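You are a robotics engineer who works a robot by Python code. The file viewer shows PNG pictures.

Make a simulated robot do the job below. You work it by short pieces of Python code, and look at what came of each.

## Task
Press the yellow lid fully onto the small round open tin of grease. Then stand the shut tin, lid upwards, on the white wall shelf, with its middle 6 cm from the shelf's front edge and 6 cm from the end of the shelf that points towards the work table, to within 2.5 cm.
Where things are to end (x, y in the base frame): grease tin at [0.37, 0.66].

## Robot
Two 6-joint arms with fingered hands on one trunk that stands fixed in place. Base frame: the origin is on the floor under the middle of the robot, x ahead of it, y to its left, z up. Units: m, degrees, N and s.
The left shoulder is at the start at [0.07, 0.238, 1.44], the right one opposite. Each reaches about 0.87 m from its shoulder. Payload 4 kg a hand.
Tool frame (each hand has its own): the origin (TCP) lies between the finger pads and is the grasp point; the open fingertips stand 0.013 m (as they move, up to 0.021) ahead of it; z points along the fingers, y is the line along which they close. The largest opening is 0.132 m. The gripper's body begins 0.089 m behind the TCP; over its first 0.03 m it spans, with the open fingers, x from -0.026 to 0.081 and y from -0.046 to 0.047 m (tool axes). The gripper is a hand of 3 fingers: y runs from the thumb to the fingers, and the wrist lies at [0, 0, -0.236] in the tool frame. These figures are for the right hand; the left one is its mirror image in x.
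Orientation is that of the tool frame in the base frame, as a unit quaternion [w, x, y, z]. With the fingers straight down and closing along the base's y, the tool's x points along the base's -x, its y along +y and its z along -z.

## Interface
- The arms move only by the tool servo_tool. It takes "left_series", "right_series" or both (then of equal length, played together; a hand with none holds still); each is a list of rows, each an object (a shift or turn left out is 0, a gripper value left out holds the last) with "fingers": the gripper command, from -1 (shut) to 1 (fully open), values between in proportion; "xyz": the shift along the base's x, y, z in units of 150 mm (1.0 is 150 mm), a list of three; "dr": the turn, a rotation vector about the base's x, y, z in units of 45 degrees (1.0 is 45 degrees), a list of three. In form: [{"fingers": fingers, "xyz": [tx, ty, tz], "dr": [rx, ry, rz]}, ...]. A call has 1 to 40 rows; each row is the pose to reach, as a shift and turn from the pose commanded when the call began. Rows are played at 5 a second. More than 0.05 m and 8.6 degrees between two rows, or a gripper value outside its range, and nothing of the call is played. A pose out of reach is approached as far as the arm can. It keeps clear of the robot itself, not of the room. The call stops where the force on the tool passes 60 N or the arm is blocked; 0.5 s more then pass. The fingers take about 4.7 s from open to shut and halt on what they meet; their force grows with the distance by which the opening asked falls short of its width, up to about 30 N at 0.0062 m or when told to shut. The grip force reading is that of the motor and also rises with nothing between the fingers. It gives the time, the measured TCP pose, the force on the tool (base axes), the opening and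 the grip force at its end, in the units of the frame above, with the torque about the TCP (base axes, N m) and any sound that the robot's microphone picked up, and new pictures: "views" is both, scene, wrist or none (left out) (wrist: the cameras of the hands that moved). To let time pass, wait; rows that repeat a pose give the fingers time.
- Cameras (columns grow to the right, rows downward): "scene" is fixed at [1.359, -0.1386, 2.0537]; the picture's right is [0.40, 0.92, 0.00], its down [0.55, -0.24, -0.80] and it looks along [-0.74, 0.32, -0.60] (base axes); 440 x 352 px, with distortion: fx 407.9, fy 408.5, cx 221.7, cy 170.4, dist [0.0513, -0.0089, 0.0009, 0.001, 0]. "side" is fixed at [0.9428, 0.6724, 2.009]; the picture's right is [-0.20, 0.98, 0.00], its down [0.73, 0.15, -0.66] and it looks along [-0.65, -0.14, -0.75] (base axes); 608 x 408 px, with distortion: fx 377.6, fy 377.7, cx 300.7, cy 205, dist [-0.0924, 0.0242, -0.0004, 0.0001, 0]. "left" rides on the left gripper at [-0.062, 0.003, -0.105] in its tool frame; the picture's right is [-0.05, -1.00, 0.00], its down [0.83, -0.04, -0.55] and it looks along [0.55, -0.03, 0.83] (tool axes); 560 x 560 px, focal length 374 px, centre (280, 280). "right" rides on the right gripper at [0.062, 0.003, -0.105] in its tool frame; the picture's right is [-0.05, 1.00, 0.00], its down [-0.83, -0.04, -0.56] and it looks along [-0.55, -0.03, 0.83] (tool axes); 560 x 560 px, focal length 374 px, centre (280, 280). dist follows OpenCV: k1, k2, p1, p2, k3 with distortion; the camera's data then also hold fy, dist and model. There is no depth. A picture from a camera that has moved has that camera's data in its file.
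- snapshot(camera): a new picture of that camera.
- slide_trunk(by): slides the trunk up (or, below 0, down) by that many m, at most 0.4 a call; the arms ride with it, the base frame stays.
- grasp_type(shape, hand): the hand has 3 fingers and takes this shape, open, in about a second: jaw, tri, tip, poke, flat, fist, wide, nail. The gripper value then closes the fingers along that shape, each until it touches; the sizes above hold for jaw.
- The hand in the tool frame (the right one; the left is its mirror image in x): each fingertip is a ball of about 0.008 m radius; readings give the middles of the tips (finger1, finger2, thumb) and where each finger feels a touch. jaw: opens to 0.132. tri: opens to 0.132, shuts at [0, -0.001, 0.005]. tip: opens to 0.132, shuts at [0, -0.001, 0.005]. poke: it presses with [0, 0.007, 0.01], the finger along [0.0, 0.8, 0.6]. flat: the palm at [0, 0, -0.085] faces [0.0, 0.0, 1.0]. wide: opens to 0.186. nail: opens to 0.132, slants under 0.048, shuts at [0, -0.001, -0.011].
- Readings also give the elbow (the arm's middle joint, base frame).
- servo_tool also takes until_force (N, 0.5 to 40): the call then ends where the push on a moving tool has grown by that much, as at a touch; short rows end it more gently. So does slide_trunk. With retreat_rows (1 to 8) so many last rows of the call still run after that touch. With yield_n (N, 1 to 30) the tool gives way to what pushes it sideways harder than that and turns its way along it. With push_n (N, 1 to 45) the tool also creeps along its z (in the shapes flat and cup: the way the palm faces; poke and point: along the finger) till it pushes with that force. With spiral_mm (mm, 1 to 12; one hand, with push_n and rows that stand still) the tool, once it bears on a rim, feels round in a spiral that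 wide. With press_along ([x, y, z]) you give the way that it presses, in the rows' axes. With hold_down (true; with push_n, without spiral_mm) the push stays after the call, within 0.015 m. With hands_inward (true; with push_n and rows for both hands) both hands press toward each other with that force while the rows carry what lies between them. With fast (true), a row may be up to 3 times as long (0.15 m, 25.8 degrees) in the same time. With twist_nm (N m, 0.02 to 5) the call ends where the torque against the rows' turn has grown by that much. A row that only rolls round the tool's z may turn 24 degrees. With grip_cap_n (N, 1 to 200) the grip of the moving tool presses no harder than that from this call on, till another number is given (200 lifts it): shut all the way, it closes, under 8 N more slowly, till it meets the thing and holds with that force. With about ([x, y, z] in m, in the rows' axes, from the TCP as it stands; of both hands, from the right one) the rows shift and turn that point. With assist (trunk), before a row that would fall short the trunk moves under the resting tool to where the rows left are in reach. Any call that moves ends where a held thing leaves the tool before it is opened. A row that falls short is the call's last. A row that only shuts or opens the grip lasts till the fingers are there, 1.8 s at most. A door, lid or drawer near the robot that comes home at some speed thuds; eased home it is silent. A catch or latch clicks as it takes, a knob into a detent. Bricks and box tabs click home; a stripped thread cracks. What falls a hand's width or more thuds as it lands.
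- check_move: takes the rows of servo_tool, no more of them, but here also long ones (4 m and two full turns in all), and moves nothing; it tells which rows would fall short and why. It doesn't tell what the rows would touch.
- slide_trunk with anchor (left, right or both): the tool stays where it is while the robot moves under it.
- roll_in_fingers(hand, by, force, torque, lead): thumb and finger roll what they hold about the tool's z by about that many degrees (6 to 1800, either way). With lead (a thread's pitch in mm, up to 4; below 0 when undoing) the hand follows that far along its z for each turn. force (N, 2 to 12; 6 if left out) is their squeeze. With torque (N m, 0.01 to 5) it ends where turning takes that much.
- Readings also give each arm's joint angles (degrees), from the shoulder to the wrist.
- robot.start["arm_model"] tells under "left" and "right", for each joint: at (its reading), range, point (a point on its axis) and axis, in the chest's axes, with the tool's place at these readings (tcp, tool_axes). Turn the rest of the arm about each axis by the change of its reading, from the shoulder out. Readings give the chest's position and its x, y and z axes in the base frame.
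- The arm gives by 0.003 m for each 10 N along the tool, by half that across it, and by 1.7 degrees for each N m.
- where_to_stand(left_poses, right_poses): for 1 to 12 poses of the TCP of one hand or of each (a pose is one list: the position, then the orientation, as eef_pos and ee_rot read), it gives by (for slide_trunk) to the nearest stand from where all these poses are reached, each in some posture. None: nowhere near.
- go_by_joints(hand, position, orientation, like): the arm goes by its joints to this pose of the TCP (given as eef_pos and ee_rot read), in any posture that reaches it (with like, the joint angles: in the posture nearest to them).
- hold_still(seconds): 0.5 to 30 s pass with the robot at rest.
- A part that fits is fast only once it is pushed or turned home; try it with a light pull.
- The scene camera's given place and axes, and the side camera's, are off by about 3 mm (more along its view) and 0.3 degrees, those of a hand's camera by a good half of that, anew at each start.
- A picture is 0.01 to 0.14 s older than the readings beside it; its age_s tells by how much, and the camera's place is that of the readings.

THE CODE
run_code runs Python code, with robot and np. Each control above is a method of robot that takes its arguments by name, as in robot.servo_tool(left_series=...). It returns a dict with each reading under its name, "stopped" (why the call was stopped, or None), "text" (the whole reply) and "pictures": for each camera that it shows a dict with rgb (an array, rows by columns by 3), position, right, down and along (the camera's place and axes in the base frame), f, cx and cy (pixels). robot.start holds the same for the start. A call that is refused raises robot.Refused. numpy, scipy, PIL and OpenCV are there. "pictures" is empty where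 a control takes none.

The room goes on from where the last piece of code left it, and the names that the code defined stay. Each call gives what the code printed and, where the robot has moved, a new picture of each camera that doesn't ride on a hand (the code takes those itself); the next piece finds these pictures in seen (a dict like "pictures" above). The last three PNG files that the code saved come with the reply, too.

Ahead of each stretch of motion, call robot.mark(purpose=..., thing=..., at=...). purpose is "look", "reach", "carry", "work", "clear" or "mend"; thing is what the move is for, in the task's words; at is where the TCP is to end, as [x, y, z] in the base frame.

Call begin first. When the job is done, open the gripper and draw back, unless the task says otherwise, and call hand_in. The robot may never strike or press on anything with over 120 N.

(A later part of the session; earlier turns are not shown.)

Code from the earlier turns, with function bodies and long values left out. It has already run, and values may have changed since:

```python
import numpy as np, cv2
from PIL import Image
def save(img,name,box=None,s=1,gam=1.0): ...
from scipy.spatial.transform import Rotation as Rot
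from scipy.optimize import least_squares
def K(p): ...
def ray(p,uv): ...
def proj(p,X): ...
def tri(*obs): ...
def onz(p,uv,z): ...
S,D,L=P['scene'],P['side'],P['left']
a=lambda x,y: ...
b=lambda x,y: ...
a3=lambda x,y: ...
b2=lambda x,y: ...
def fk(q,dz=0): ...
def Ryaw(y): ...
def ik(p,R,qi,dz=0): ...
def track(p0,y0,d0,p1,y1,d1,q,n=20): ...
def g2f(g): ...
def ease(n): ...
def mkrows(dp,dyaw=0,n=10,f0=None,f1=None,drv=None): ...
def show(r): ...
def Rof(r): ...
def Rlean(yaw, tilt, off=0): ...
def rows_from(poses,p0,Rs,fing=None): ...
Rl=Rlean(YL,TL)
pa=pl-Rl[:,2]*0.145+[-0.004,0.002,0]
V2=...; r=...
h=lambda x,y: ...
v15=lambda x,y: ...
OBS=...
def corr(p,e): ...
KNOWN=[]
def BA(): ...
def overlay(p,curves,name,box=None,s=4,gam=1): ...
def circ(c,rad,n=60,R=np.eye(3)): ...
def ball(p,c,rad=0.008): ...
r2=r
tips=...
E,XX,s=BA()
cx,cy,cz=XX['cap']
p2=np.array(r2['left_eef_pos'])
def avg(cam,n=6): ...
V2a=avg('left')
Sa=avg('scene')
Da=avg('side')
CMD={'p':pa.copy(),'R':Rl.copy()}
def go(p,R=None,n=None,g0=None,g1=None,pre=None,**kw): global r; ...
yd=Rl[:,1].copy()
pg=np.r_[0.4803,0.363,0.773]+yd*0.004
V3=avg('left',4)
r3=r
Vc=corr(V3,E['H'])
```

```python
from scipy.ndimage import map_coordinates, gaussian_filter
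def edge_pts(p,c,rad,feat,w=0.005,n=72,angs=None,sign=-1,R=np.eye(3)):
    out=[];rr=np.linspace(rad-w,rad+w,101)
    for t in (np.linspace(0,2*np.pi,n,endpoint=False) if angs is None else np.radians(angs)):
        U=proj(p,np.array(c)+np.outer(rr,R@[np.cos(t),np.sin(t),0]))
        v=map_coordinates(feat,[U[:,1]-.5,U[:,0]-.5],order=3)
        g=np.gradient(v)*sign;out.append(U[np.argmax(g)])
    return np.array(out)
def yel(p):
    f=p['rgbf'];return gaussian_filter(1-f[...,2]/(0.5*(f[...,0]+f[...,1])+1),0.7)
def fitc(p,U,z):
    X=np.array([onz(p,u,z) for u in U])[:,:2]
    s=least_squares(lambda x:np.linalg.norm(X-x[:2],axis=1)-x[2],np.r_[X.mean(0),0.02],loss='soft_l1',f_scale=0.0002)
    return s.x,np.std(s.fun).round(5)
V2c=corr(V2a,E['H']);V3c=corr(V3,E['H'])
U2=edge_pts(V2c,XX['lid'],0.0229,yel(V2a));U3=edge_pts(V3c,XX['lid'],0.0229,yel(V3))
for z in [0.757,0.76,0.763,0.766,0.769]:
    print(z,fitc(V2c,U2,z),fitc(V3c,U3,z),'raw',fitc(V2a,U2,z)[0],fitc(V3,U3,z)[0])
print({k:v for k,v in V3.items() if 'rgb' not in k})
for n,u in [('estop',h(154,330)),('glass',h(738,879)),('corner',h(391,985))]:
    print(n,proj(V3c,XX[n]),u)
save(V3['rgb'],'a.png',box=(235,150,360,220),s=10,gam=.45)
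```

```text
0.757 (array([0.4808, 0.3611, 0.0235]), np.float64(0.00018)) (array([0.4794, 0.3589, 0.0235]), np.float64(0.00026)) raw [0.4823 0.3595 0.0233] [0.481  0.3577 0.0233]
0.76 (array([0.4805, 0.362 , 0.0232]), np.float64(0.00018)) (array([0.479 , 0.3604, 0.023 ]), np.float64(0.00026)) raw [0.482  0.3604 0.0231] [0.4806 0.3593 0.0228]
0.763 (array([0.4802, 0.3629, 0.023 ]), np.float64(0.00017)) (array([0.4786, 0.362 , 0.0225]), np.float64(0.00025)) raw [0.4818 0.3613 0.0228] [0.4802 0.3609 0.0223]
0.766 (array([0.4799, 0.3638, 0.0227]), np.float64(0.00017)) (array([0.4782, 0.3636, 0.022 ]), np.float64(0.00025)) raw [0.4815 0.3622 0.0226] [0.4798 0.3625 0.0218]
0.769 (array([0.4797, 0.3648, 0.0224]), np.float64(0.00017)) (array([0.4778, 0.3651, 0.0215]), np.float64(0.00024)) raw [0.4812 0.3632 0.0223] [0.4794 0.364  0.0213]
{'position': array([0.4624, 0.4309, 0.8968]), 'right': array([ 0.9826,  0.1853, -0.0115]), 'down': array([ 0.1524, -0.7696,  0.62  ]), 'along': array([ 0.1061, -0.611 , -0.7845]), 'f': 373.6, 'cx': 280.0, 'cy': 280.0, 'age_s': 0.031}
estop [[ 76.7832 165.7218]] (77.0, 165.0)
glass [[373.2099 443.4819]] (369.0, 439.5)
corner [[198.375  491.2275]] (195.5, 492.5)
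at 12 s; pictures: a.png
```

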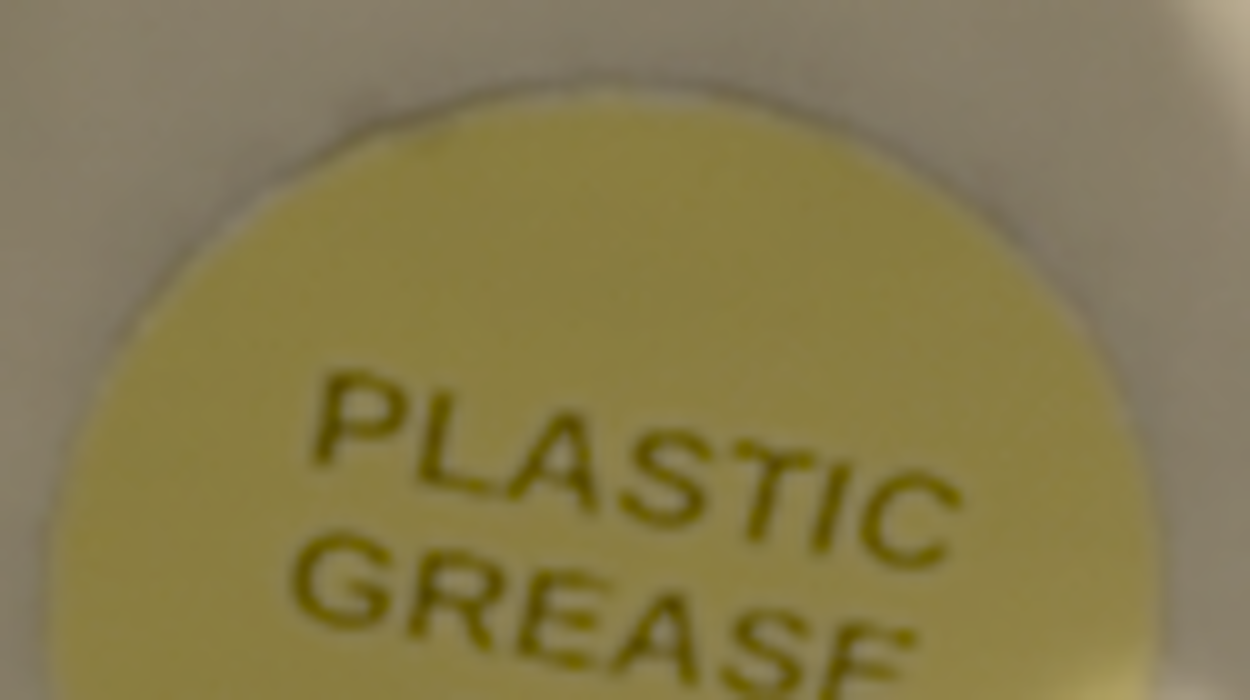

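```python
def rect(p,z,x0,x1,y0,y1,res=0.0002):
    xs=np.arange(x0,x1,res);ys=np.arange(y1,y0,-res)
    G=np.stack(np.meshgrid(xs,ys),-1).reshape(-1,2)
    X=np.c_[G,np.full(len(G),z)]-p['position'];Xc=X@np.array([p['right'],p['down'],p['along']]).T
    if 'dist' in p: U=proj(p,X+p['position'])
    else: U=Xc[:,:2]/Xc[:,2:]*p['f']+[p['cx'],p['cy']]
    U=(U-.5).reshape(len(ys),len(xs),2).astype(np.float32)
    return cv2.remap(p['rgbf'].astype(np.float32),U[...,0],U[...,1],cv2.INTER_CUBIC)
def hp(im):
    g=np.log(im.mean(2)+5);return gaussian_filter(g,2.5)-gaussian_filter(g,9)
bx=(0.44,0.56,0.27,0.41)
A2=hp(rect(V2c,0.76,*bx));A3=hp(rect(V3c,0.76,*bx))
Image.fromarray(np.clip(128+np.hstack([A2,A3])*12000,0,255).astype(np.uint8)).save('a.png')
def shift(A,B,x,y,hw=50,m=20):
    c=int((x-bx[0])/0.0002);rw=int((bx[3]-y)/0.0002)
    T=A[rw-hw:rw+hw,c-hw:c+hw].astype(np.float32);I=B[rw-hw-m:rw+hw+m,c-hw-m:c+hw+m].astype(np.float32)
    M=cv2.matchTemplate(I,T,cv2.TM_CCOEFF_NORMED);M2=cv2.resize(M,None,fx=9,fy=9,interpolation=cv2.INTER_CUBIC)
    i,j=np.unravel_index(M2.argmax(),M2.shape)
    return round(((j-4)/9-m)*.2,2),round(-((i-4)/9-m)*.2,2),round(float(M.max()),2)
for x,y in [(0.480,0.362),(0.472,0.322),(0.485,0.322),(0.472,0.305),(0.515,0.338),(0.525,0.34),(0.48,0.29)]:
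    print(x,y,shift(A2,A3,x,y))
```

```text
0.48 0.362 (np.float64(-1.67), np.float64(-1.13), 0.94)
0.472 0.322 (np.float64(-1.33), np.float64(-0.96), 0.39)
0.485 0.322 (np.float64(-1.56), np.float64(-1.07), 0.8)
0.472 0.305 (np.float64(-1.67), np.float64(-1.16), 0.76)
0.515 0.338 (np.float64(0.47), np.float64(4.07), 0.16)
0.525 0.34 (np.float64(0.51), np.float64(3.89), 0.15)
0.48 0.29 (np.float64(-1.67), np.float64(-1.13), 0.96)
at 12 s; pictures: a.png
```

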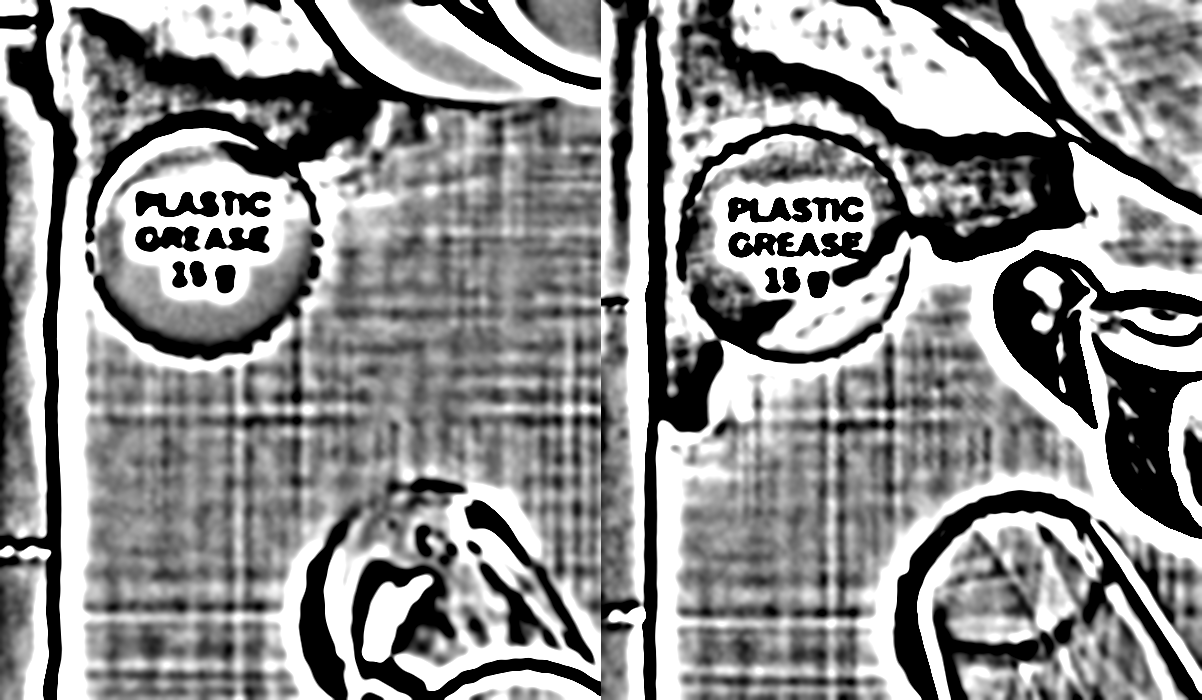

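```python
def hp2(im,mask,s1=2.5,s2=9):
    g=np.log(im.mean(2)+5);m=mask.astype(float)
    return (gaussian_filter(g*m,s1)/(gaussian_filter(m,s1)+1e-6)-gaussian_filter(g*m,s2)/(gaussian_filter(m,s2)+1e-6))
I2=rect(V2c,0.76,*bx);I3=rect(V3c,0.76,*bx)
mk=np.zeros(I3.shape[:2],np.uint8)
cv2.fillPoly(mk,[np.array([[100,690],[100,460],[170,400],[280,370],[330,300],[370,300],[370,350],[500,470],[400,470],[300,510],[260,600],[260,690]])],1)
mt=np.zeros_like(mk);cv2.fillPoly(mt,[np.array([[118,190],[272,190],[272,230],[240,250],[200,270],[160,275],[118,262]])],1)
def dense(mask,freez,x0):
    B=hp2(I3,mask);rw,cc=np.nonzero(cv2.erode(mask,np.ones((7,7))))
    ys,xs=np.mgrid[:mask.shape[0],:mask.shape[1]]
    G=np.stack([bx[0]+xs*.0002,bx[3]-ys*.0002,0*xs+.76],-1)
    def f(x):
        o=V3c['position'];X=o+(G-o)*((0.76+x[2]*.001-o[2])/(0.76-o[2]))+np.array([x[0],x[1],0])*.001
        Xc=(X-V2c['position'])@np.array([V2c['right'],V2c['down'],V2c['along']]).T
        U=Xc[...,:2]/Xc[...,2:]*V2c['f']+279.5
        im=map_coordinates(V2c['rgbf'].mean(2),[U[...,1],U[...,0]],order=3)[...,None]
        A=hp2(im,mask)[rw,cc];Bv=B[rw,cc]
        return A/A.std()-Bv/Bv.std()
    if freez: s=least_squares(f,x0,diff_step=None)
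    else: s=least_squares(lambda x:f(np.r_[x,x0[2]]),x0[:2])
    return s.x,1-np.mean(s.fun**2)/2
xt,c=dense(mk,True,np.array([1.6,1.1,0.01]));print('table',xt,c)
print('table z fixed',dense(mk,False,np.array([1.6,1.1,0.0])))
for z in [0,2,4,6]: print('text',z,dense(mt,False,np.array([1.6,1.1-.2*z,z])))
print('text free',dense(mt,True,np.array([1.6,1.1,1.])))
```

```text
table [1.6477 0.9419 0.3892] 0.796525736257178
table z fixed (array([1.6136, 1.1017]), np.float64(0.7960914714774591))
text 0 (array([1.6778, 1.1641]), np.float64(0.9422920256485088))
text 2 (array([1.7473, 0.7725]), np.float64(0.9427338406821657))
text 4 (array([1.8168, 0.3812]), np.float64(0.9383046748264883))
text 6 (array([ 1.8862, -0.0096]), np.float64(0.9287189266766874))
text free (array([1.7193, 0.9303, 1.1938]), np.float64(0.9431226295175072))
at 12 s; pictures: none, as the robot has not moved
```

```python
robot.mark(purpose='reach',thing='yellow lid',at=[0.475,0.362,0.76])
r=robot.grasp_type(shape='nail',hand='left');show(r)
r=robot.servo_tool(left_series=[{'fingers':g2f(0.047)}]*2);show(r)
V4=avg('left',4);r4=r
Vc=corr(V4,E['H'])
def tipsW(r): return [np.array(r['left_eef_pos'])+Rof(r)@np.array(t) for t in r['left_fingertips']]
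overlay(Vc,[ball(Vc,t) for t in tipsW(r)],'a.png',s=2,gam=.6)
overlay(Vc,[ball(Vc,t) for t in tipsW(r)],'b.png',box=(120,180,440,380),s=4,gam=.5)
```

```text
time_s: 12.7
left_eef_pos: [0.4748, 0.3642, 0.7981]
left_ee_rot: [0.03, 0.752, -0.658, 0.027]
left_wrist_force: [0.1, 1.0, -0.3]
left_wrist_torque: [-0.02, -0.01, -0.01]
left_finger_gap: 0.1261
left_grip_force: 0.1
left_shape: nail
left_fingertips: [[-0.0127, 0.0721, 0.006], [0.0117, 0.0718, 0.006], [0.0003, -0.0727, 0.0048]]
left_joint angles: [-32.6, 145.7, 0.0, 107.2, -36.8, 42.6, 16.9]
left_elbow: [0.2342, 0.4204, 1.2474]
trunk travel left (down, up): [-0.485, 0.455]
chest position: [0.004, -0.0001, 1.0403]
time_s: 15.1
left_eef_pos: [0.4748, 0.3642, 0.7981]
left_ee_rot: [0.03, 0.752, -0.658, 0.027]
left_wrist_force: [0.5, 0.4, -0.3]
left_mean force: [-0.04, -0.09, 0.11]
left_wrist_torque: [-0.03, 0.03, 0.02]
left_finger_gap: 0.0487
left_grip_force: 0.0
left_shape: nail
left_fingertips: [[-0.0118, 0.0314, -0.0117], [0.0122, 0.0317, -0.0109], [0.0, -0.0321, -0.011]]
left_joint angles: [-32.6, 145.7, 0.0, 107.2, -36.8, 42.6, 16.9]
left_elbow: [0.2342, 0.4204, 1.2474]
left joints allow a turn about the tool's z of: [190.0, -150.0]
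trunk travel left (down, up): [-0.485, 0.455]
chest position: [0.004, -0.0001, 1.0403]
at 15 s; pictures: scene, side, a.png, b.png
```

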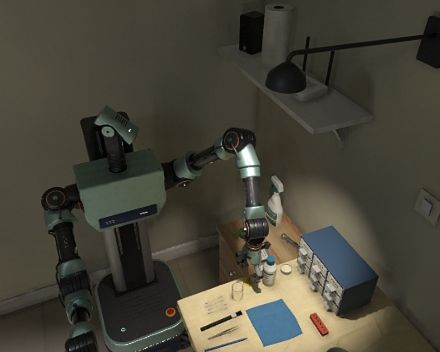

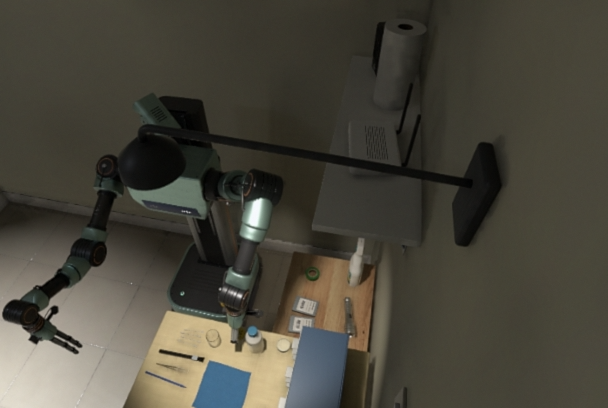

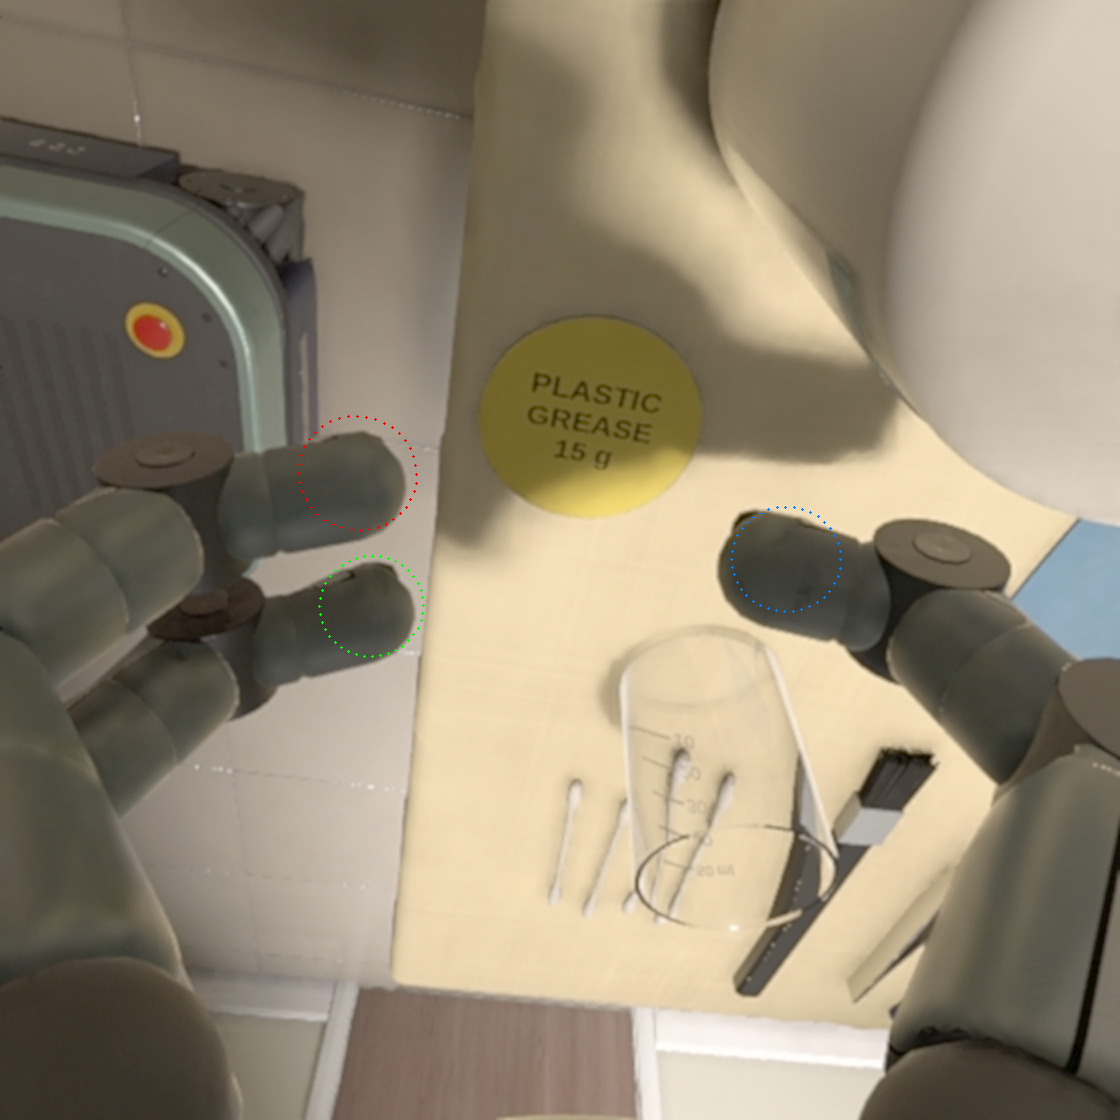

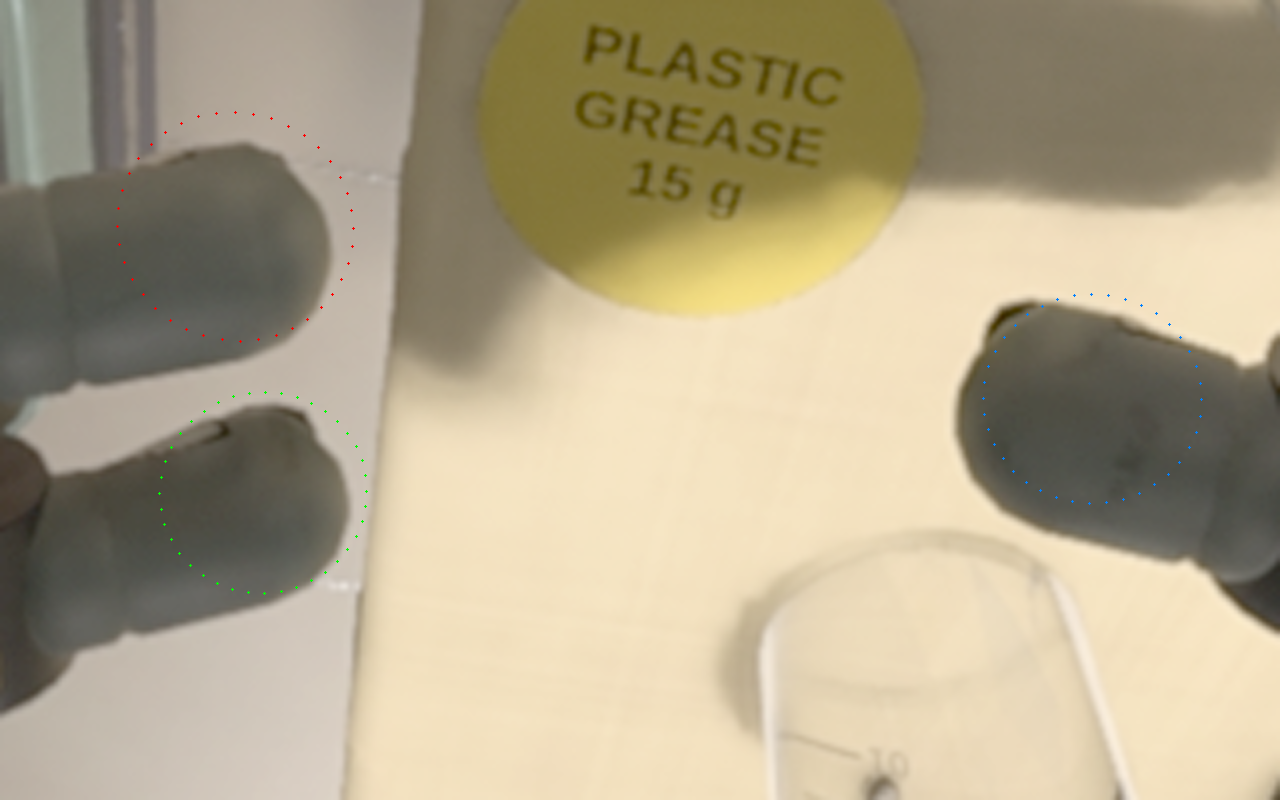

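```python
MOUNT=np.array([-0.062,0.003,-0.105])
def atcmd(p,pc,Rc):
    q=dict(p);q['position']=np.array(pc)+Rc@MOUNT;return q
pc3=CMD['p'].copy()
W2=atcmd(V2a,pa,Rl);W3=atcmd(V3,pc3,Rl);W4=atcmd(V4,pc3,Rl)
for n in OBS: OBS[n]=[(c,W2 if p is V2 else p,u) for c,p,u in OBS[n]]
OBS['lid']=OBS['lid'][:2]+[('H',W2,proj(V2c,np.r_[fitc(V2c,U2,.761)[0][:2],.761])[0]),('H',W3,proj(V3c,np.r_[fitc(V3c,U3,.761)[0][:2],.761])[0])]
OBS['estop'].append(('H',W3,h(154,330)))
for i,X in enumerate([[0.47,0.29,0.76],[0.49,0.32,0.76]]):
    OBS['tex%d'%i]=[('H',W3,proj(V3c,X)[0]),('H',W2,proj(V2c,np.array(X)+[.00161,.0011,0])[0])]
uv2=[k[2] for k in KNOWN[:3]]
KNOWN=[('H',W2,u,pa+Rl@np.array(t),1.5) for u,t in zip(uv2,[[-0.012,0.040,0.006],[0.012,0.040,0.006],[0,-0.0408,0.004]])]
for u,t in zip([(216,245),(248,502),(1070,420)],[[-0.012,0.0315,-0.0113],[0.012,0.0315,-0.0113],[0,-0.0325,-0.0115]]):
    KNOWN.append(('H',W4,np.array([120+u[0]/4,180+u[1]/4]),pc3+Rl@np.array(t),2))
E,XX,s=BA()
for c in E: print(c,E[c][:3],np.degrees(E[c][3:]))
for n in ['lid','tex0','tex1','cap','tin','cloth2','corner','h1a','drw','glass','shelf1']: print(n,XX[n],[ (proj(corr(p,E[c]),XX[n])[0]-u).round(1).tolist() for c,p,u in OBS[n]])
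print([(proj(corr(p,E[c]),X)[0]-u).round(1) for c,p,u,X,sg in KNOWN])
Wc=corr(W4,E['H']);zt=XX['tex1'][2]
print('edge',onz(Wc,h(441,445),zt-.002),onz(Wc,h(432,550),zt-.002),onz(Wc,h(455,330),zt-.002))
print('lid',fitc(Wc,edge_pts(Wc,XX['lid'],0.0229,yel(V4)),zt+.001))
print('bottle base',[onz(Wc,h(*u),zt+.002) for u in [(720,5),(710,80),(722,160)]])
print('bottle shoulder',fitc(Wc,[h(*u) for u in [(975,5),(925,110),(895,220),(887,310),(905,390),(960,455),(1040,500),(1110,520)]],0.847))
for u in [(990,332),(1025,303),(305,420)]:
    o,v=ray(Wc,(120+u[0]/4,180+u[1]/4));o=Rl.T@(o-pc3);v=Rl.T@v
    print('nail',[ (o+v*(z-o[2])/v[2]).round(4) for z in (-0.005,-0.003)])
```

```text
S [ 0.0006  0.0004 -0.0063] [-0.2987  0.1708 -0.3071]
D [0.0004 0.0016 0.    ] [-0.0848  0.0678 -0.1073]
H [ 0.0006  0.0002 -0.0017] [ 0.127  -0.0336 -0.0096]
lid [0.4817 0.3637 0.7611] [[0.0, 0.1], [-0.0, 0.1], [0.2, -0.2], [-0.2, 0.1]]
tex0 [0.473  0.2917 0.7586] [[-0.1, -0.0], [0.1, 0.0]]
tex1 [0.4931 0.3217 0.7584] [[-0.1, 0.0], [0.2, -0.0]]
cap [0.5109 0.434  0.8916] [[0.1, -0.1], [-0.1, 0.1], [-0.0, 0.0]]
tin [0.4909 0.5233 0.7736] [[0.0, 0.0], [-0.0, -0.1]]
cloth2 [0.5987 0.4418 0.7598] [[0.0, 0.0], [0.1, -0.0], [0.0, 0.0]]
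corner [0.4542 0.0815 0.7564] [[-0.2, 0.3], [0.0, -0.6], [-0.2, 0.0], [-0.4, -0.8]]
h1a [0.5068 0.5602 0.8835] [[0.3, 0.3], [-0.1, -0.3]]
drw [0.4732 0.5835 0.9105] [[-0.3, -0.3], [0.1, 0.3]]
glass [0.5263 0.2944 0.8172] [[0.3, 0.1], [0.1, 0.1], [-0.1, 0.1]]
shelf1 [0.4275 0.5971 1.3582] [[-0.1, -0.1], [0.0, 0.1]]
[array([ 1.6, -0.5]), array([1.5, 0.2]), array([2.7, 0.3]), array([-1.6, -1. ]), array([-1.3,  1.4]), array([-1.2, -0. ])]
edge [0.4518 0.3512 0.7564] [0.4522 0.3223 0.7564] [0.4523 0.3771 0.7564]
lid (array([0.482 , 0.3631, 0.023 ]), np.float64(0.00026))
bottle base [array([0.4861, 0.4352, 0.7604]), array([0.4875, 0.4259, 0.7604]), array([0.4929, 0.4156, 0.7604])]
bottle shoulder (array([0.5106, 0.4338, 0.0253]), np.float64(0.00025))
nail [array([-0.0037, -0.0273, -0.005 ]), array([-0.0025, -0.0279, -0.003 ])]
nail [array([-0.0064, -0.0295, -0.005 ]), array([-0.0053, -0.0302, -0.003 ])]
nail [array([ 0.0076,  0.0274, -0.005 ]), array([ 0.0089,  0.0279, -0.003 ])]
at 15 s; pictures: none, as the robot has not moved
```

```python
Rg=Rlean(99,4.4,8);yd=Rg[:,1].copy();yd[2]=0
pg=np.array([0.482,0.3632,0.752])+yd*0.0015
t=robot.check_move(left_series=rows_from([(pg+[0,0,.012],Rg),(pg,Rg)],CMD['p'],CMD['R']))['text'];print(t)
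if t.startswith('every'):
    robot.mark(purpose='reach',thing='yellow lid',at=[float(x) for x in pg])
    zs=[0.792,0.787,0.782,0.777,0.772,0.768,0.765,0.7625,0.761,0.760,0.759,0.758,0.757,0.756,0.755,0.754,0.753,0.752,0.751]
    rv=Rot.from_matrix(Rg@CMD['R'].T).as_rotvec();poses=[]
    for i,z in enumerate(zs):
        s_=min(1,(i+1)/5);xy=CMD['p'][:2]*(1-s_)+pg[:2]*s_
        poses.append((np.r_[xy,z],Rot.from_rotvec(rv*s_).as_matrix()@CMD['R']))
    r=robot.servo_tool(left_series=rows_from(poses,CMD['p'],CMD['R']),until_force=2);show(r)
    CMD['p']=np.r_[pg[:2],r['left_eef_pos'][2]];CMD['R']=Rg
    V5=avg('left',4);r5=r
    save(V5['rgb'],'a.png',s=2,gam=.7);save(V5['rgb'],'b.png',box=(120,180,440,380),s=4,gam=.5)
```

```text
every row is in reach
left fingertips at the last pose, as now bent (base frame): [[0.447, 0.37, 0.763], [0.45, 0.346, 0.764], [0.511, 0.368, 0.764]]
time_s: 18.8
left_eef_pos: [0.4776, 0.3624, 0.7574]
left_ee_rot: [0.022, 0.76, -0.649, 0.031]
left_wrist_force: [-0.3, -0.4, 1.8]
left_wrist_torque: [-0.02, -0.01, -0.02]
left_finger_gap: 0.0454
left_grip_force: 0.1
left_shape: nail
left_fingertips: [[-0.0113, 0.0316, -0.0107], [0.0122, 0.0317, -0.0109], [0.0001, -0.0312, -0.0126]]
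left_touch: [-, [0.0068, 0.0283, -0.0031], -]
left_joint angles: [-38.7, 146.6, 0.0, 107.0, -38.1, 35.8, 19.2]
left_elbow: [0.2607, 0.4174, 1.2297]
left joints allow a turn about the tool's z of: [190.0, -150.0]
trunk travel left (down, up): [-0.486, 0.454]
chest position: [0.0039, -0.0002, 1.0403]
stopped in row 16 (left hand): the force on the tool changed by as much as was asked; the commanded pose now lies on the row's line, as far along as the tool got
at 19 s; pictures: scene, side, a.png, b.png
```

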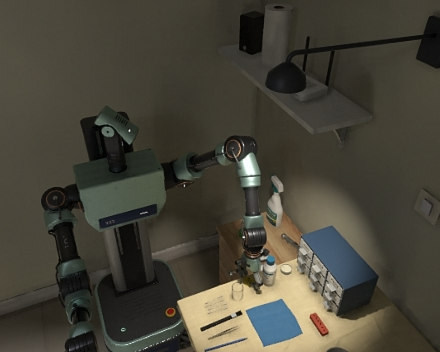

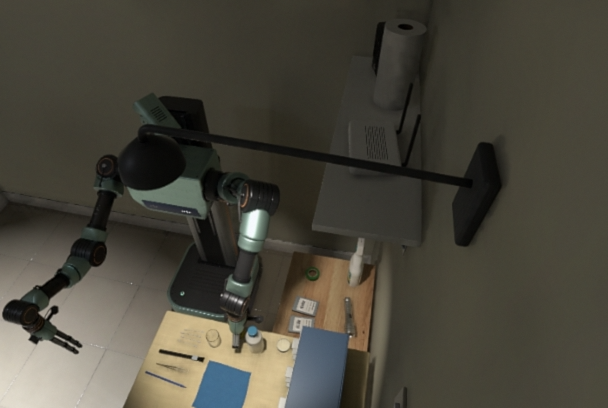

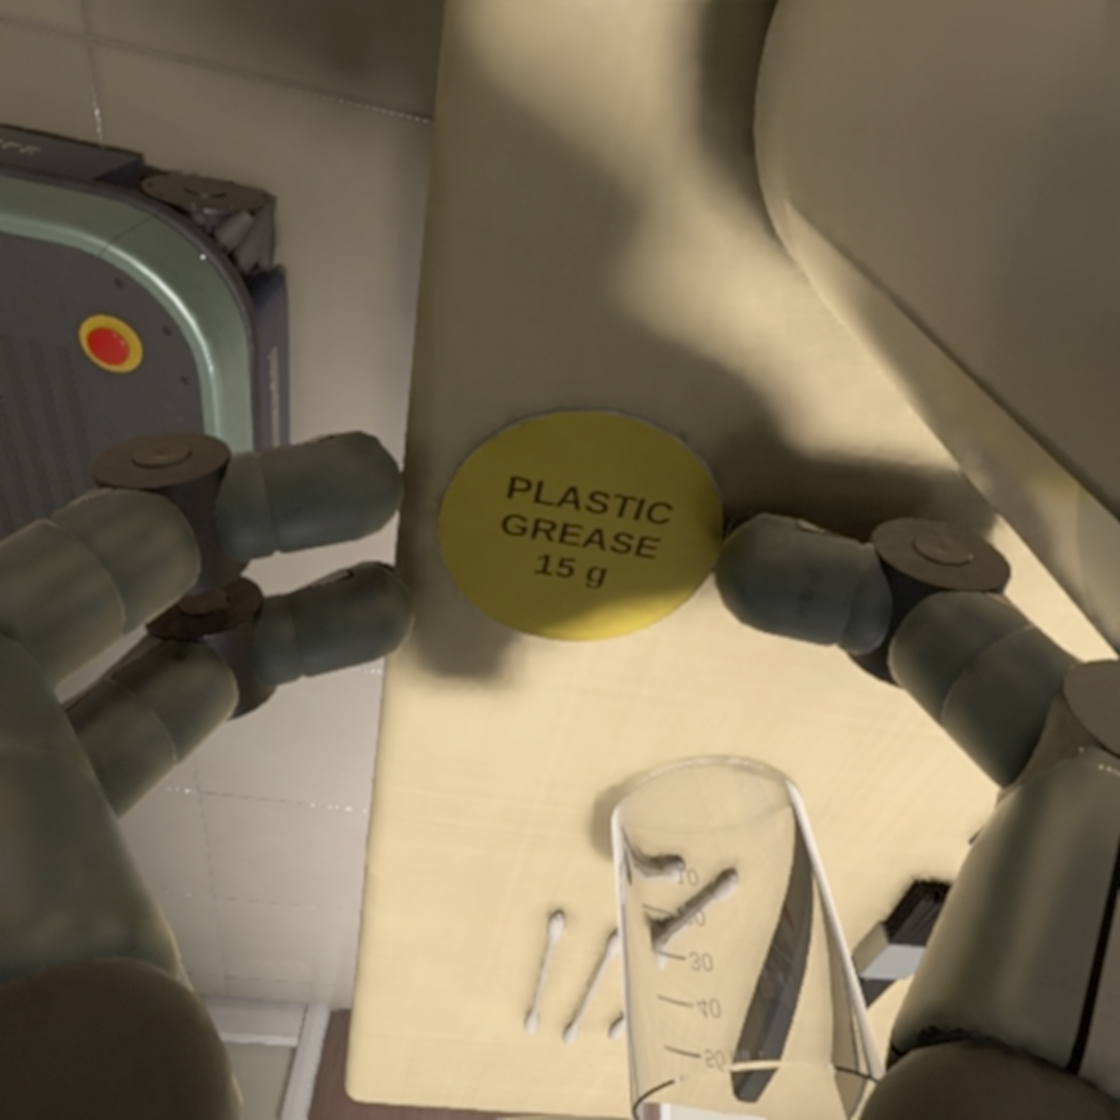

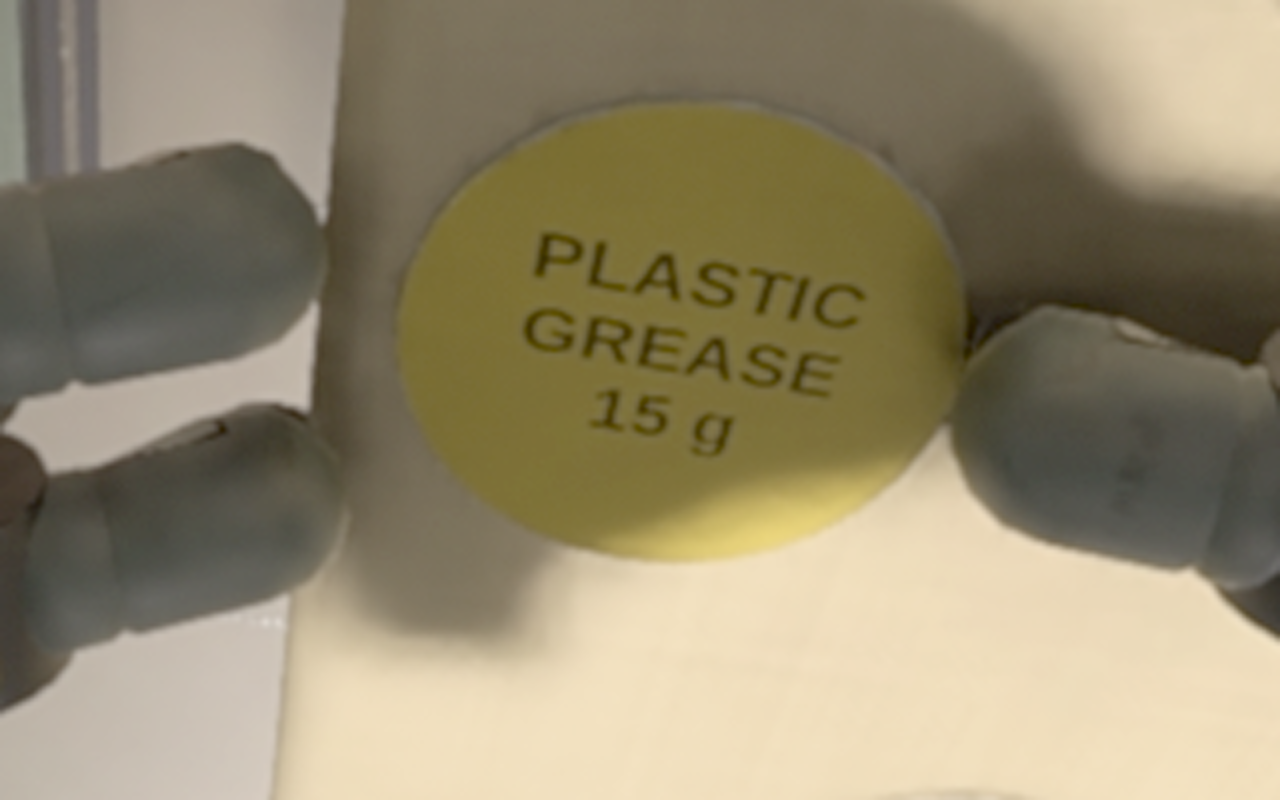

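```python
R6=Rlean(99,2.7,23);p6=np.array([0.468,0.3615,CMD['p'][2]-0.0003])
t=robot.check_move(left_series=rows_from([(p6,R6)],CMD['p'],CMD['R']))['text'];print(t)
if t.startswith('every'):
    robot.mark(purpose='work',thing='yellow lid',at=[float(x) for x in p6])
    go(p6,R6,n=8,push_n=2.5)
    V6=avg('left',3);r6=r
    save(V6['rgb'],'a.png',s=2,gam=.7);save(V6['rgb'],'b.png',box=(120,180,440,380),s=4,gam=.5)
```

```text
every row is in reach
left fingertips at the last pose, as now bent (base frame): [[0.432, 0.369, 0.767], [0.436, 0.345, 0.768], [0.497, 0.367, 0.769]]
time_s: 20.8
left_eef_pos: [0.4655, 0.3608, 0.7569]
left_ee_rot: [0.007, 0.759, -0.65, 0.023]
left_wrist_force: [0.8, -0.6, 2.8]
left_wrist_torque: [0.02, -0.09, -0.02]
left_finger_gap: 0.0481
left_grip_force: 0.1
left_shape: nail
left_fingertips: [[-0.0113, 0.0316, -0.0107], [0.0121, 0.0315, -0.0099], [-0.0001, -0.0338, -0.0127]]
left_touch: [-, -, [-0.0051, -0.0278, -0.0026]]
left_joint angles: [-37.1, 146.1, 0.0, 110.6, -44.6, 34.8, 25.5]
left_elbow: [0.2553, 0.4166, 1.2347]
left joints allow a turn about the tool's z of: [190.0, -140.0]
trunk travel left (down, up): [-0.486, 0.454]
chest position: [0.0039, -0.0004, 1.0403]
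at 21 s; pictures: scene, side, a.png, b.png
```

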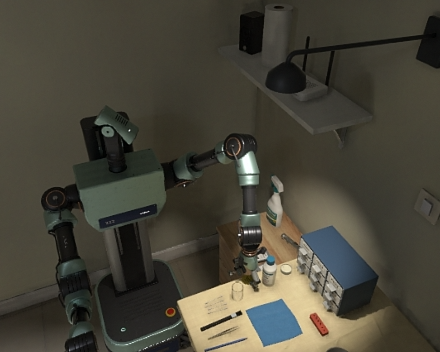

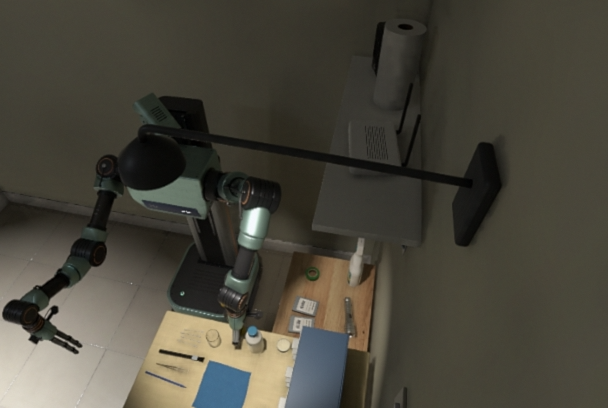

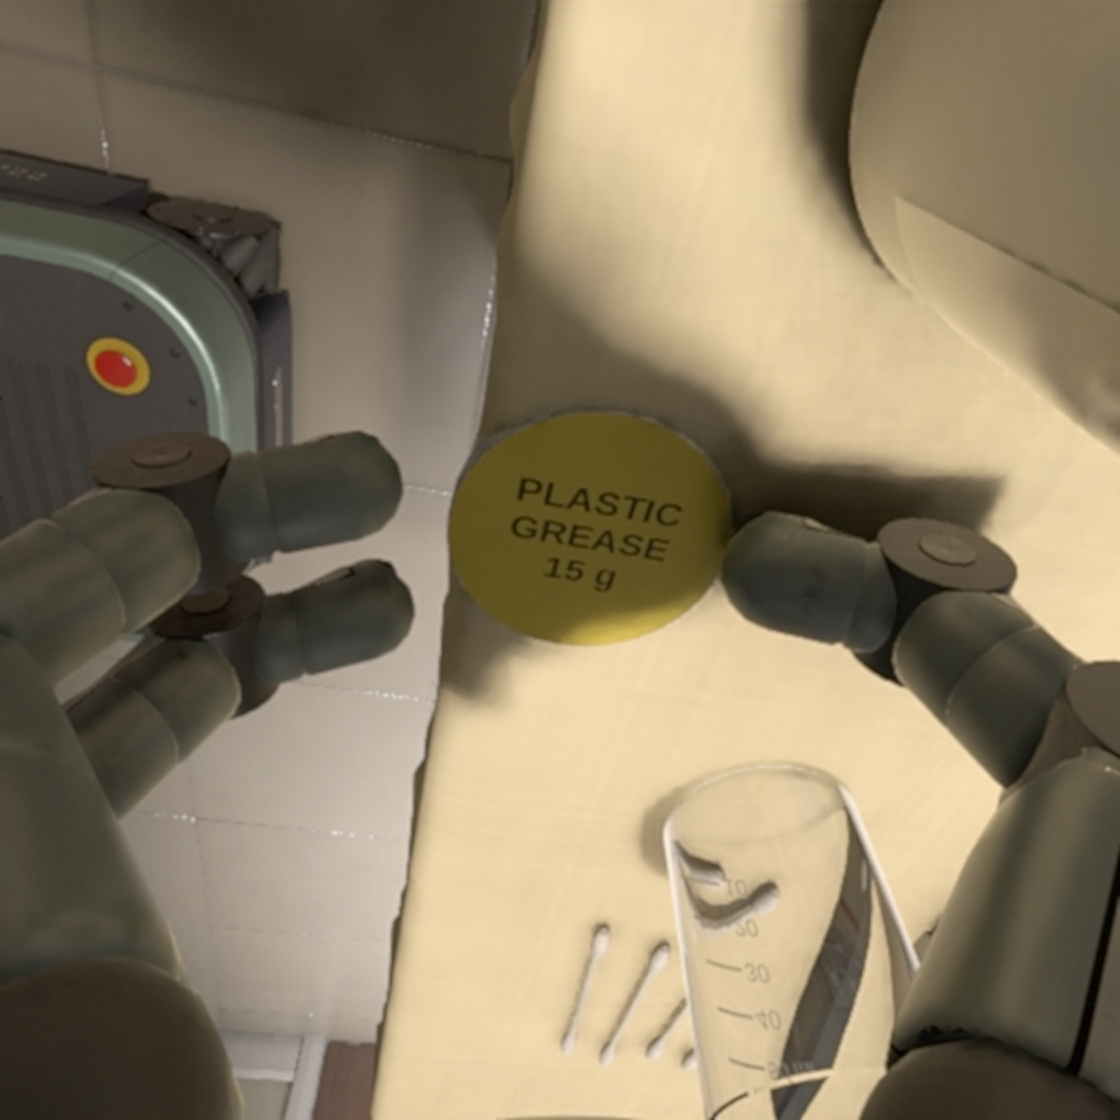

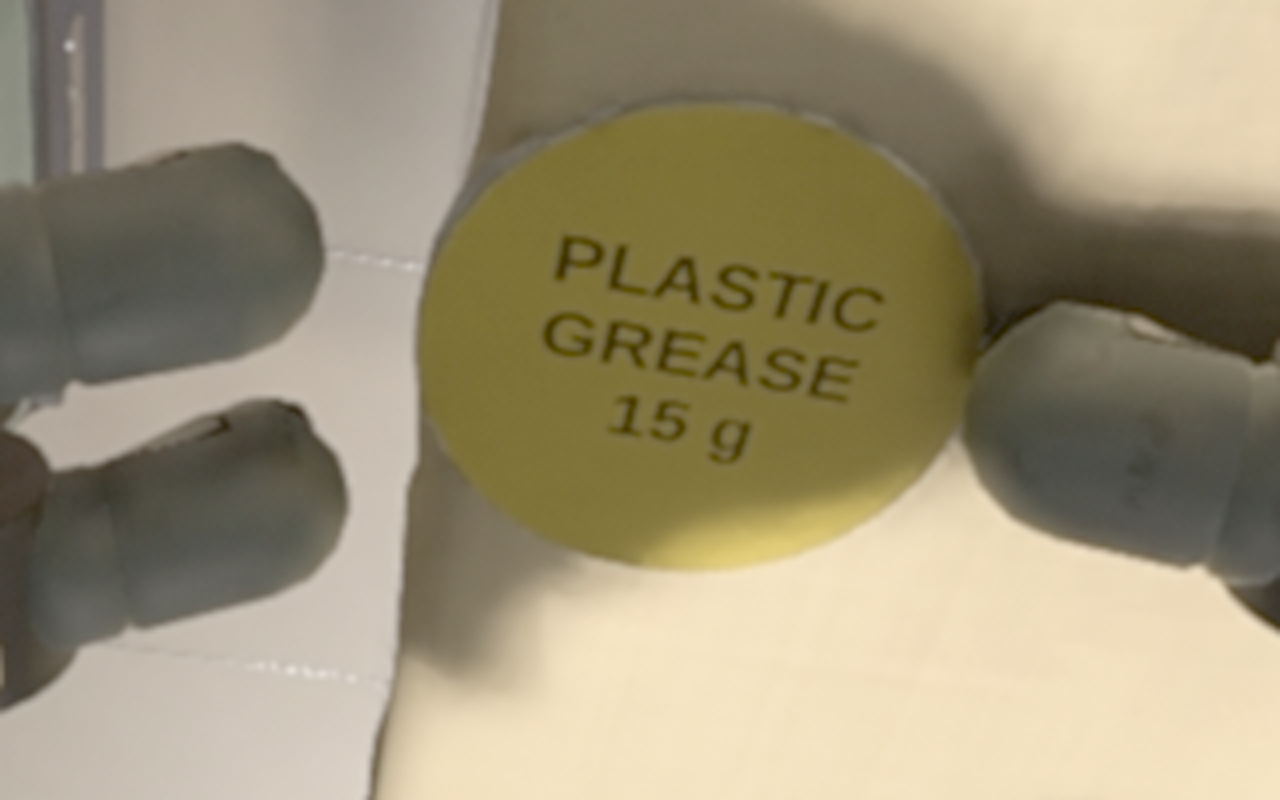

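```python
# hand camera in the tool frame
Ms=[Rof(rr).T@np.array([v['right'],v['down'],v['along']]).T for rr,v in [(robot.start,L),(r2,V2),(r3,V3),(r5,V5),(r6,V6)]]
MR=Rot.from_matrix(Ms).mean().as_matrix();print(MR)
def intool(p):
    q=dict(p);q['position']=MOUNT.copy();q['right'],q['down'],q['along']=MR.T;return corr(q,E['H'])
T6=intool(V6);U=edge_pts(T6,[0,-0.005,-0.004],0.0228,yel(V6));print('lid in tool',fitc(T6,U,-0.004))
robot.mark(purpose='reach',thing='yellow lid',at=[float(x) for x in p6])
r=robot.servo_tool(left_series=[{'fingers':-1}]*6,grip_cap_n=5,push_n=2);show(r)
V7=avg('left',3);r7=r
save(V7['rgb'],'b.png',box=(120,180,440,380),s=4,gam=.5)
```

```text
[[-0.0524  0.8306  0.5544]
 [-0.9986 -0.0428 -0.0302]
 [-0.0014 -0.5552  0.8317]]
lid in tool (array([ 0.0012, -0.0056,  0.0224]), np.float64(0.00071))
time_s: 22.8
left_eef_pos: [0.4662, 0.3618, 0.7555]
left_ee_rot: [0.01, 0.76, -0.649, 0.022]
left_wrist_force: [-0.4, 1.3, 3.3]
left_mean force: [-0.38, 0.46, 1.95]
left_wrist_torque: [0.02, -0.03, 0.0]
left_finger_gap: 0.0363
left_grip_force: 5.2
left_shape: nail
left_fingertips: [[-0.0121, 0.0249, -0.0107], [0.0121, 0.026, -0.0115], [0.0002, -0.0281, -0.0122]]
left_touch: [[-0.0098, 0.0201, -0.0073], [0.0092, 0.0213, -0.0061], [0.0021, -0.0226, -0.0054]]
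left_joint angles: [-37.3, 146.2, 0.0, 110.4, -44.0, 35.0, 25.1]
left_elbow: [0.2545, 0.415, 1.2323]
left joints allow a turn about the tool's z of: [190.0, -140.0]
trunk travel left (down, up): [-0.486, 0.454]
chest position: [0.0037, -0.0002, 1.0403]
at 23 s; pictures: scene, side, b.png
```

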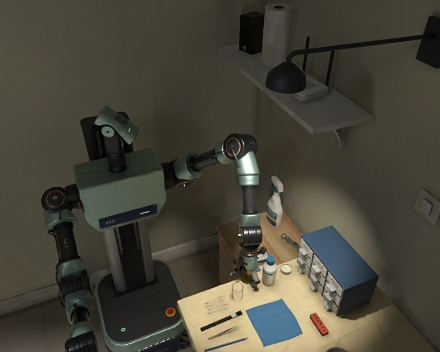

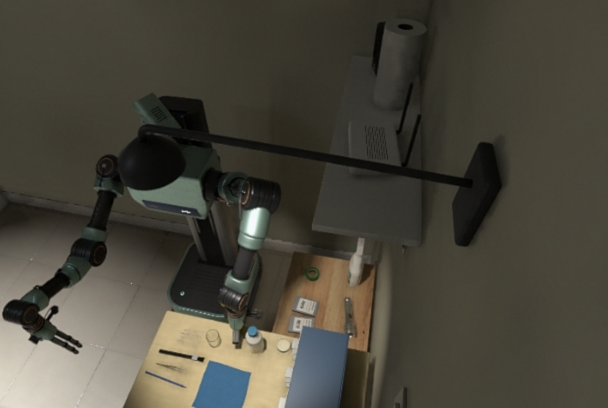

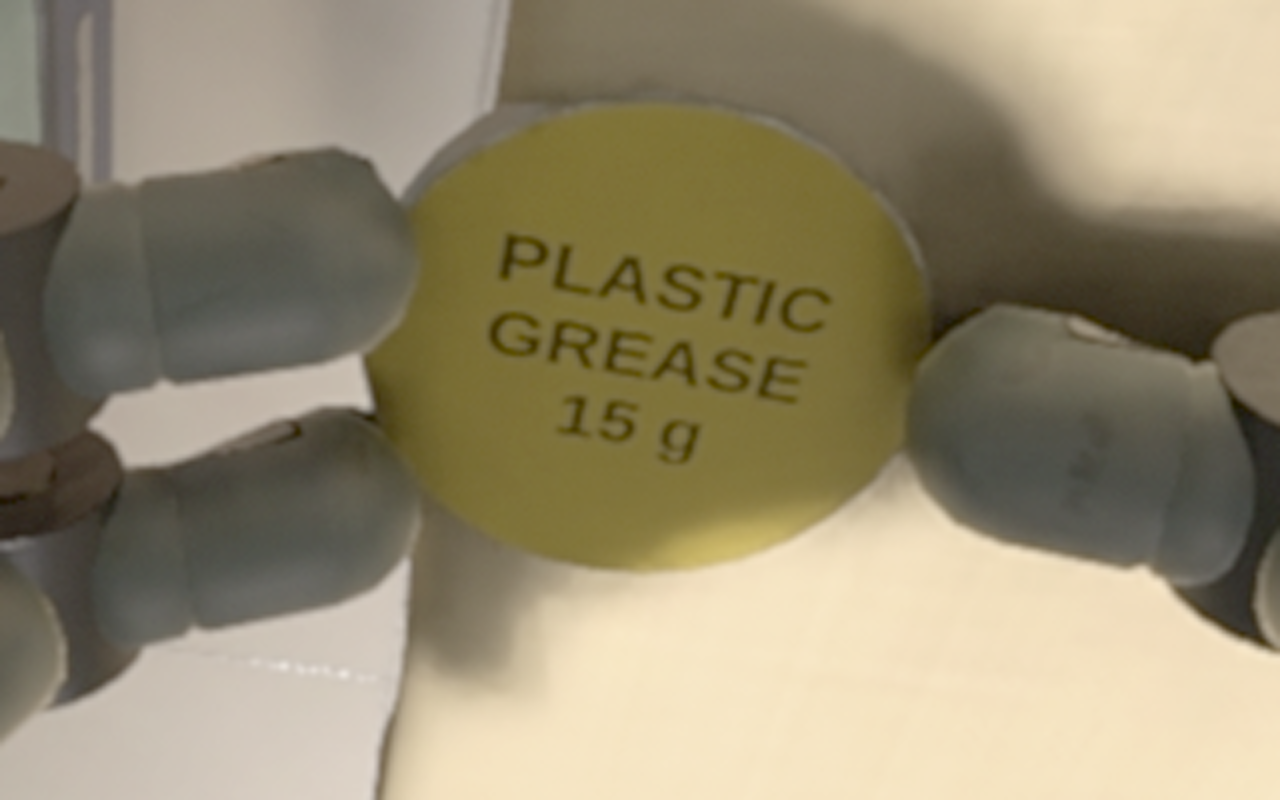

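```python
CMD['p'][2]=0.756
robot.mark(purpose='carry',thing='yellow lid',at=[0.491,0.523,0.775])
go(CMD['p']+[0,0.001,0.028],n=4)
V8=avg('left',4);r8=r
save(V8['rgb'],'b.png',box=(120,180,440,380),s=4,gam=.5)
```

```text
time_s: 23.9
left_eef_pos: [0.4672, 0.3628, 0.784]
left_ee_rot: [0.011, 0.76, -0.65, 0.022]
left_wrist_force: [-0.1, -0.2, 0.4]
left_wrist_torque: [0.02, -0.01, -0.01]
left_finger_gap: 0.036
left_grip_force: 5.0
left_shape: nail
left_fingertips: [[-0.0121, 0.0249, -0.0107], [0.0121, 0.026, -0.0115], [0.0002, -0.0281, -0.0122]]
left_touch: [[-0.0092, 0.0195, -0.0059], [0.0092, 0.0213, -0.0059], [0.0035, -0.0232, -0.0049]]
left_joint angles: [-33.0, 145.4, 0.0, 110.8, -43.5, 39.1, 24.5]
left_elbow: [0.2396, 0.4188, 1.2476]
left joints allow a turn about the tool's z of: [190.0, -140.0]
trunk travel left (down, up): [-0.486, 0.454]
chest position: [0.0039, -0.0001, 1.0403]
at 24 s; pictures: scene, side, b.png
```

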